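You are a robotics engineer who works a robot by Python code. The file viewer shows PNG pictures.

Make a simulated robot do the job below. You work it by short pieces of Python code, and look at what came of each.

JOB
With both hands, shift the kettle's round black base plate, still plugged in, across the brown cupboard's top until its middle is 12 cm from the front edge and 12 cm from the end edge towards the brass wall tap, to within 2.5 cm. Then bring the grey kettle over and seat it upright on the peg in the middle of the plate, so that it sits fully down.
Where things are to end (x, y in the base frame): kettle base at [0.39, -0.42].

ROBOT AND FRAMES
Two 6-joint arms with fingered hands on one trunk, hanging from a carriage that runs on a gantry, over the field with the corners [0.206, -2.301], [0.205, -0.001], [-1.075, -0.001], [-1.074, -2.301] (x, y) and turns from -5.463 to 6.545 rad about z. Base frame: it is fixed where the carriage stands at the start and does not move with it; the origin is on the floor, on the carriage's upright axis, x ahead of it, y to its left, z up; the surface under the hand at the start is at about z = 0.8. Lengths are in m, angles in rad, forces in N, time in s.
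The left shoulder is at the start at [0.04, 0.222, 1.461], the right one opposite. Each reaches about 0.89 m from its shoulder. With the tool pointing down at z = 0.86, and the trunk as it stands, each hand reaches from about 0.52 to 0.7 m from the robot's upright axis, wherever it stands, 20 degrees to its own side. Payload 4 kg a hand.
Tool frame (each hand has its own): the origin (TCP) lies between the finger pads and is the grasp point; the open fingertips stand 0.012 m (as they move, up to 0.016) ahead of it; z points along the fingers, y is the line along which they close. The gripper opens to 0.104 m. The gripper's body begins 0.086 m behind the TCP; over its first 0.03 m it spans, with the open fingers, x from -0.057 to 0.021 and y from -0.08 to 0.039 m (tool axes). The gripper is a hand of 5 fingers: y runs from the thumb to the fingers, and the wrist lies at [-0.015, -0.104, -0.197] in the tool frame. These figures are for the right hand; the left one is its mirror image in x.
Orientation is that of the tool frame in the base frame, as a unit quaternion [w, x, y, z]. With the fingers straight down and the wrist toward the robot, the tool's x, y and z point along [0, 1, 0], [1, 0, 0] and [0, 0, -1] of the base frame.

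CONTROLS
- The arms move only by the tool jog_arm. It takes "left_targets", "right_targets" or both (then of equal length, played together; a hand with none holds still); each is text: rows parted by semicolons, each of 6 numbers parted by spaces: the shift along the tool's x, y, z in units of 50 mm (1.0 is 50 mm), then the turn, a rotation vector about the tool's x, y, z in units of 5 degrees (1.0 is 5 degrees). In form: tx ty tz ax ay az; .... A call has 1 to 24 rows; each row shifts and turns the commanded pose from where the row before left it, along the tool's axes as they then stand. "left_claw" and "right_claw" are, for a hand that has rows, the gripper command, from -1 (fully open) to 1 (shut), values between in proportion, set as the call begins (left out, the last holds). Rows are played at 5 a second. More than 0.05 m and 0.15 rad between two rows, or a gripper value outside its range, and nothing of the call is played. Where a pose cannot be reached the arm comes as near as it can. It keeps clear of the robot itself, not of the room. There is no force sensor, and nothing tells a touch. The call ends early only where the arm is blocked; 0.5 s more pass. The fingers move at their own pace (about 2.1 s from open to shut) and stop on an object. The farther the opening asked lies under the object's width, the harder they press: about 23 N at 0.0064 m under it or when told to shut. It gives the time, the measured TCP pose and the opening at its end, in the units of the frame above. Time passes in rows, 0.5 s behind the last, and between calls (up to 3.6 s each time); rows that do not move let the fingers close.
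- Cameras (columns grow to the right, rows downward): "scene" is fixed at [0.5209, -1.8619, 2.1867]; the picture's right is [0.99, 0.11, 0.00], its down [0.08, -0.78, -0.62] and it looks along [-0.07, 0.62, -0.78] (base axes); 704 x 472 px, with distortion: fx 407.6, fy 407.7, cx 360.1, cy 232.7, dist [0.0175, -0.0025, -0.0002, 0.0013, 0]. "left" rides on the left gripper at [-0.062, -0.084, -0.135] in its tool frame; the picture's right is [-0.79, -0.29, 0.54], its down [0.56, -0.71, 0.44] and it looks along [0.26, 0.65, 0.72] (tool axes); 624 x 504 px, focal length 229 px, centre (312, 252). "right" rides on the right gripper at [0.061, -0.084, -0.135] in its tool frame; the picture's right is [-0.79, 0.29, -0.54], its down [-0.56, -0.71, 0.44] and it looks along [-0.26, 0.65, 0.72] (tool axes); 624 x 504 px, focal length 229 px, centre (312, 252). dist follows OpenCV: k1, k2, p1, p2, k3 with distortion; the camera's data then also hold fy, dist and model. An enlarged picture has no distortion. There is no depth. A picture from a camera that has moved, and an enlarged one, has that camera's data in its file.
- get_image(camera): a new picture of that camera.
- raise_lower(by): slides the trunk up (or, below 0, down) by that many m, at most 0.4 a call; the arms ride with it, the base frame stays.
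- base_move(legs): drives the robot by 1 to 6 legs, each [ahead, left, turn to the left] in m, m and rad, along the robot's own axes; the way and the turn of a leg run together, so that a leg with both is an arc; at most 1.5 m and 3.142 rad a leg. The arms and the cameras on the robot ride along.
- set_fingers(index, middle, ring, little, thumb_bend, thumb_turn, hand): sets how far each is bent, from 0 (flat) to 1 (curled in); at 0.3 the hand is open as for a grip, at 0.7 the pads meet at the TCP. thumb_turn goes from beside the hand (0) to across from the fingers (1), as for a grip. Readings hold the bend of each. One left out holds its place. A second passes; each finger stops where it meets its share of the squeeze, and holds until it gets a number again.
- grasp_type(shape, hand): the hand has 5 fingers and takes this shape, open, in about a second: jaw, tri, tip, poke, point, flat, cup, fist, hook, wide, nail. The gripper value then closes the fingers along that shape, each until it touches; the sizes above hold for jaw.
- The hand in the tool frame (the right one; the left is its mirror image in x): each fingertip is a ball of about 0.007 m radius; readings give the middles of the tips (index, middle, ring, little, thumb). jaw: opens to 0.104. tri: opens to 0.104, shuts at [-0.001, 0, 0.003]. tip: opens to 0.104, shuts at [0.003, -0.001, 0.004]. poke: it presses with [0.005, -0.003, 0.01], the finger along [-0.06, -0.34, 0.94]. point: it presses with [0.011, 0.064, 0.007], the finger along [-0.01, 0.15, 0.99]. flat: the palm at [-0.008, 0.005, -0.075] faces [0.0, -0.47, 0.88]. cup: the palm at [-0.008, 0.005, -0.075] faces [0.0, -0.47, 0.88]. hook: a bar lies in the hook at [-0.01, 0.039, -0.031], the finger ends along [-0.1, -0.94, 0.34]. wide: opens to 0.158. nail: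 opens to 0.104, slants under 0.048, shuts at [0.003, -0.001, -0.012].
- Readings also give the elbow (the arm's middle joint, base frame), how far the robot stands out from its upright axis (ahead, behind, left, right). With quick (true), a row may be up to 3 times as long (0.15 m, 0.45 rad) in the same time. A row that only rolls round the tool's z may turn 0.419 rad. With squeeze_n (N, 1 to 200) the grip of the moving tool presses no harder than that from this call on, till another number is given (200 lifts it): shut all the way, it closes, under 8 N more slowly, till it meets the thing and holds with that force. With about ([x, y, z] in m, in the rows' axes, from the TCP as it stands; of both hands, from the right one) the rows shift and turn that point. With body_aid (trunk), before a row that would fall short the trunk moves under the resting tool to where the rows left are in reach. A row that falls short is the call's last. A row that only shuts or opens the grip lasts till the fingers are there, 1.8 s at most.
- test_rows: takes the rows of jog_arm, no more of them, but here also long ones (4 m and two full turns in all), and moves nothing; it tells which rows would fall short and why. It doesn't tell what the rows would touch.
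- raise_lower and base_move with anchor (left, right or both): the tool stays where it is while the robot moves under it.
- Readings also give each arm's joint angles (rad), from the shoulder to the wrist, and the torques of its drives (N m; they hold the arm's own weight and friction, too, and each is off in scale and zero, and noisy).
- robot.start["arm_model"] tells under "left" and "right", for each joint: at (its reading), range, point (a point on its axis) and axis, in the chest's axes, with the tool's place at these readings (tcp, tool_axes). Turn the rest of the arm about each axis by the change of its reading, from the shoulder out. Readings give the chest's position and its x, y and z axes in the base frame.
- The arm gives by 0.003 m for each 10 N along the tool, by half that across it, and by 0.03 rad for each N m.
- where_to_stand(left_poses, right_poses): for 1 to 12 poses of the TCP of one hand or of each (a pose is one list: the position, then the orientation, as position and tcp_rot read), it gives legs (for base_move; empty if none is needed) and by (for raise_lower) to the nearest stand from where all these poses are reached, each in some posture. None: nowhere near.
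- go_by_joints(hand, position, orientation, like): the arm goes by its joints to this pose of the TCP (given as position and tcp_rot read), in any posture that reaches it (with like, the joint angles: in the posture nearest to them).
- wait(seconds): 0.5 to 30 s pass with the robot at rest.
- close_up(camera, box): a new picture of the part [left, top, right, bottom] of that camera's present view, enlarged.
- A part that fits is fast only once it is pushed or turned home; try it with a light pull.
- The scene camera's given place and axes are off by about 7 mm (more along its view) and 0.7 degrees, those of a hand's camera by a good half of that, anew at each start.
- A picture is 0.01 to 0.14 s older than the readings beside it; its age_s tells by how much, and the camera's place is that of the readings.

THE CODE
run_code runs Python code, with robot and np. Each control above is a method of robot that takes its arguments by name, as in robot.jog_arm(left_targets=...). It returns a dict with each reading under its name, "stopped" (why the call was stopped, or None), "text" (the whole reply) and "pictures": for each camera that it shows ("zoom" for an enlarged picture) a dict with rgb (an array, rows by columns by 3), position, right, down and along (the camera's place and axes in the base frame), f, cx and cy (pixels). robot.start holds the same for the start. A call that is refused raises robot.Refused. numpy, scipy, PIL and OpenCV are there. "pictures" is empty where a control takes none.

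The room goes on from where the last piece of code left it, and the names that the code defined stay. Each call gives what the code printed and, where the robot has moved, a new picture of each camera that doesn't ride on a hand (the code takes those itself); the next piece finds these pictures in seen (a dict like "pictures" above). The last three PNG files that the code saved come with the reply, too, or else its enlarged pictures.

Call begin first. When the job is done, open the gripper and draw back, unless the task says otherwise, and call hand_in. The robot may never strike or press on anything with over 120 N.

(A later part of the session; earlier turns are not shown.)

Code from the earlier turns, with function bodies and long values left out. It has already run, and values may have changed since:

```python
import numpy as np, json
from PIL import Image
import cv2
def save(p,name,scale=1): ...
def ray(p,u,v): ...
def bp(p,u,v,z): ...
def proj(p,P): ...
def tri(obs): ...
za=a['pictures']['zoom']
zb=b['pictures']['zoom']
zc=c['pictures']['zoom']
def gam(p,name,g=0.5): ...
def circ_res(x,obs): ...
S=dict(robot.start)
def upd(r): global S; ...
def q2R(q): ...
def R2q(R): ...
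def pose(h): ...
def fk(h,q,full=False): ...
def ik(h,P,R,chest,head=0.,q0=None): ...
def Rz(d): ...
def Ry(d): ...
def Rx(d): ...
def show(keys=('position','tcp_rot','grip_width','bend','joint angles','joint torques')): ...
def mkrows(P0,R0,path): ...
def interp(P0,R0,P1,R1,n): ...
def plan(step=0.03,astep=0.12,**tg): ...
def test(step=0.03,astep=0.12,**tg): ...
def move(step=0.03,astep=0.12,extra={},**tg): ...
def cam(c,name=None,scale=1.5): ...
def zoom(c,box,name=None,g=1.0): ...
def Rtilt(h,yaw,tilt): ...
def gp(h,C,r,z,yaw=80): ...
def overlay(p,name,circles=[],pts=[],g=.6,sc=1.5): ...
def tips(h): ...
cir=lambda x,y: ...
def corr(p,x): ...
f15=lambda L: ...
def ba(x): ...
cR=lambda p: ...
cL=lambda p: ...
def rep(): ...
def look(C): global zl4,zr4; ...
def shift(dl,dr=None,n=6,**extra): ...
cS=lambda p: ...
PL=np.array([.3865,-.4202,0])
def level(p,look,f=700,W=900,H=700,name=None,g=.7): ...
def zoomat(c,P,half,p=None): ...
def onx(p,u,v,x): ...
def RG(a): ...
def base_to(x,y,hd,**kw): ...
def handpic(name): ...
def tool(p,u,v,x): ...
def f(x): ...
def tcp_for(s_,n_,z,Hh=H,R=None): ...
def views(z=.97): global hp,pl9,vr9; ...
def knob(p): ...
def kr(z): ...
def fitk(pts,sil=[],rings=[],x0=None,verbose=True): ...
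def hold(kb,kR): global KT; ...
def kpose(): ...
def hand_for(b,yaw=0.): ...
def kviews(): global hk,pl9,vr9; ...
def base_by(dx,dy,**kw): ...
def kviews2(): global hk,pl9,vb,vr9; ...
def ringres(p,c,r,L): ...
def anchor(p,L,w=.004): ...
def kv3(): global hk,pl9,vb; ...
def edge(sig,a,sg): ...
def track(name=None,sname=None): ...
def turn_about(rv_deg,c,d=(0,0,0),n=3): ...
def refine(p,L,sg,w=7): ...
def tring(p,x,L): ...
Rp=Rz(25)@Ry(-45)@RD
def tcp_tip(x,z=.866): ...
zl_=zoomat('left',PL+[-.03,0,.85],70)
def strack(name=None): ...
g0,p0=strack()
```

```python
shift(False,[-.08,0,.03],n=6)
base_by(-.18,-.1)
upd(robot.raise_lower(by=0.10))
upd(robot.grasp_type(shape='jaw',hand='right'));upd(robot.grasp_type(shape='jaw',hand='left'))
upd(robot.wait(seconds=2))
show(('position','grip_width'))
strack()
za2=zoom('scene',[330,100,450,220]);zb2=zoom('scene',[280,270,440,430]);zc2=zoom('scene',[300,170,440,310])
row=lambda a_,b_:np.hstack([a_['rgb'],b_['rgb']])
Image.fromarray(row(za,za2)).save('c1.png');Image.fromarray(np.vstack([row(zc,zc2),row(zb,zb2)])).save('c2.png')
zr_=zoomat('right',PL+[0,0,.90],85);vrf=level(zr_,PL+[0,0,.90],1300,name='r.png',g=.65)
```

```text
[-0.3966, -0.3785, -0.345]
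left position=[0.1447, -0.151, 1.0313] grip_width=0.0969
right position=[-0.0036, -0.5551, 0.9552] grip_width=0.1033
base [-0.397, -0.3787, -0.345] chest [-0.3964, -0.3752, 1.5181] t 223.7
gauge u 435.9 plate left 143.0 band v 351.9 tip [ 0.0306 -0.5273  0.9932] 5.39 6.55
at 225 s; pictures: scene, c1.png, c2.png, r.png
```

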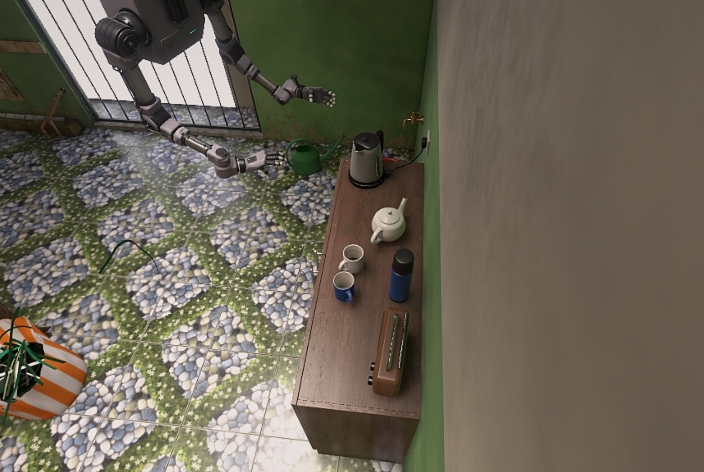

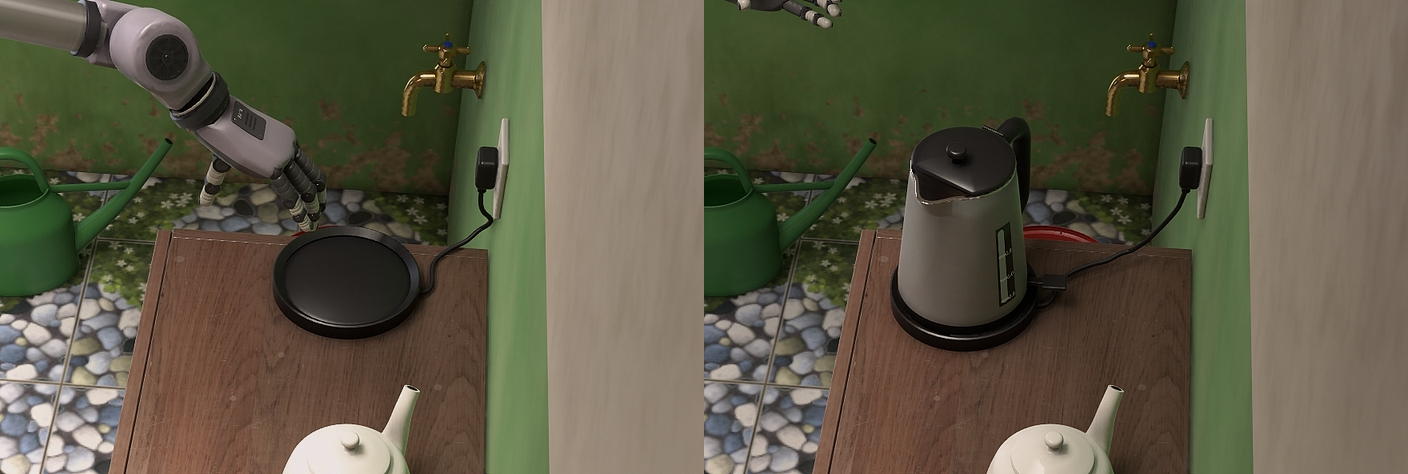

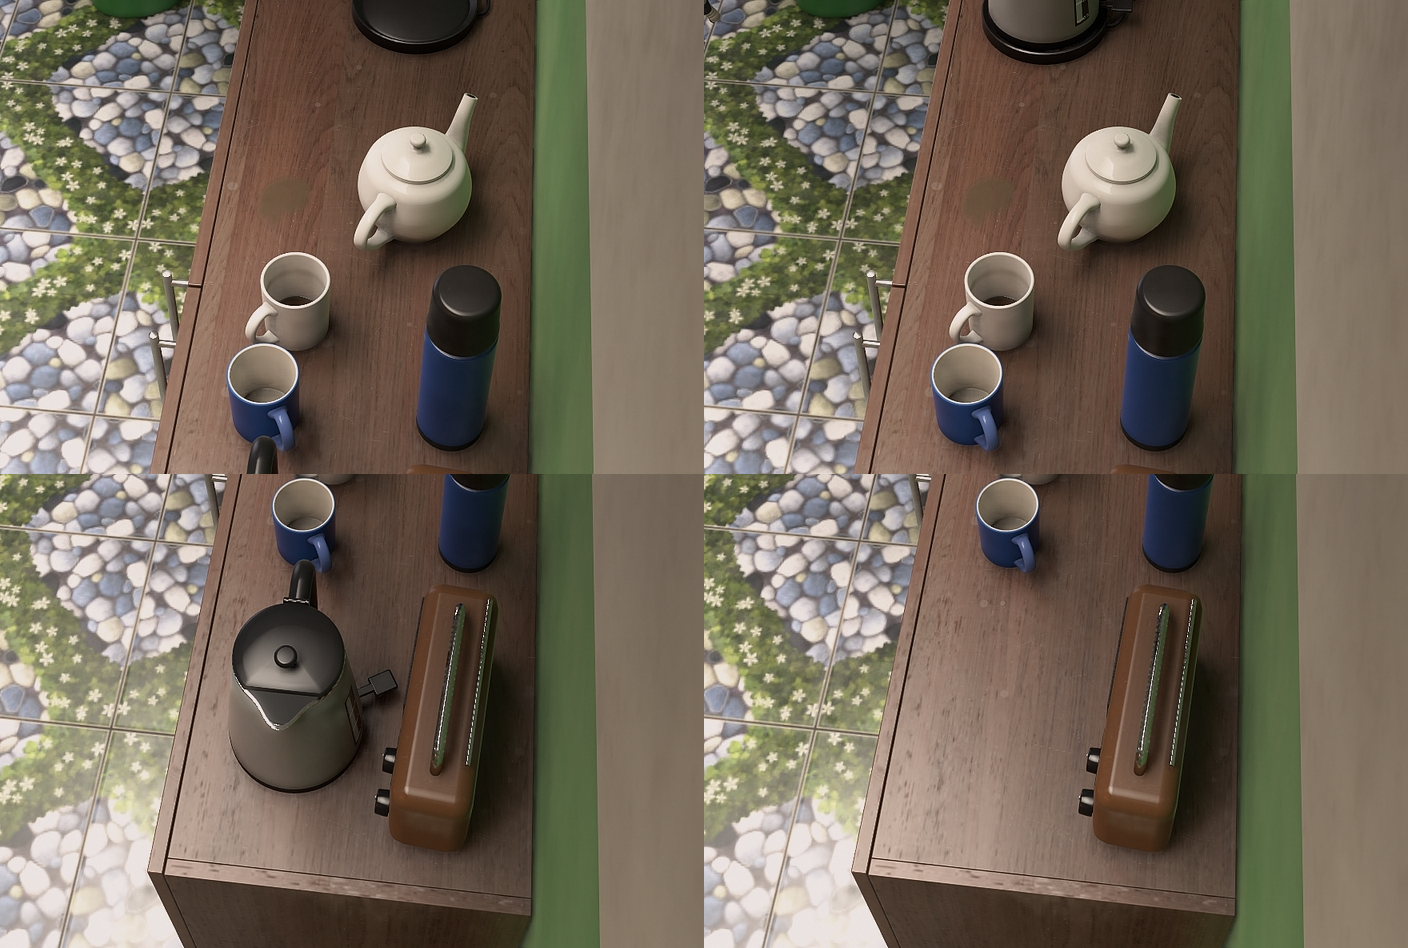

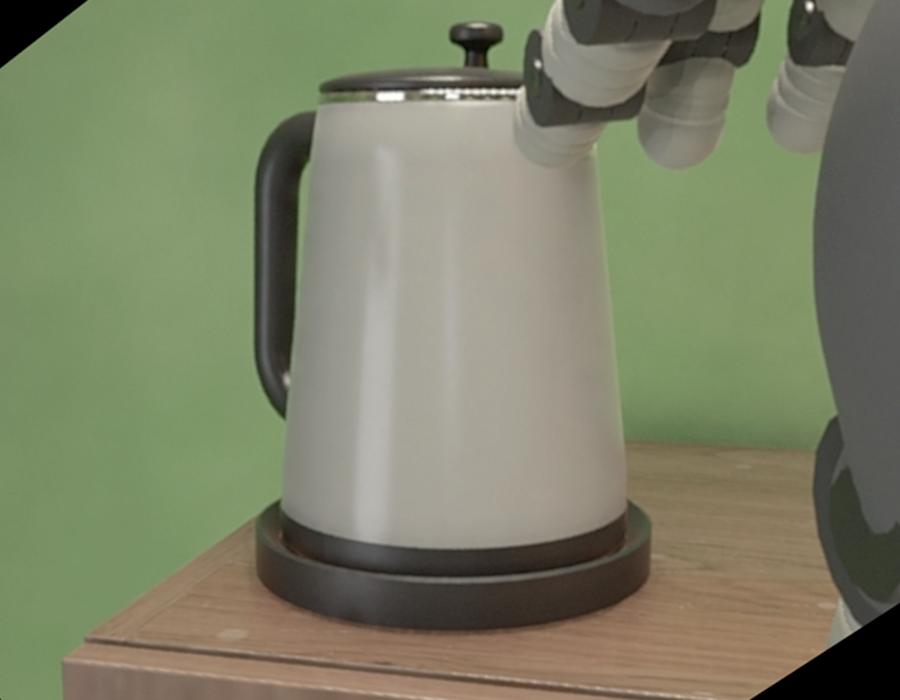

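Request:
hand_in()

```text
Handed in.
```

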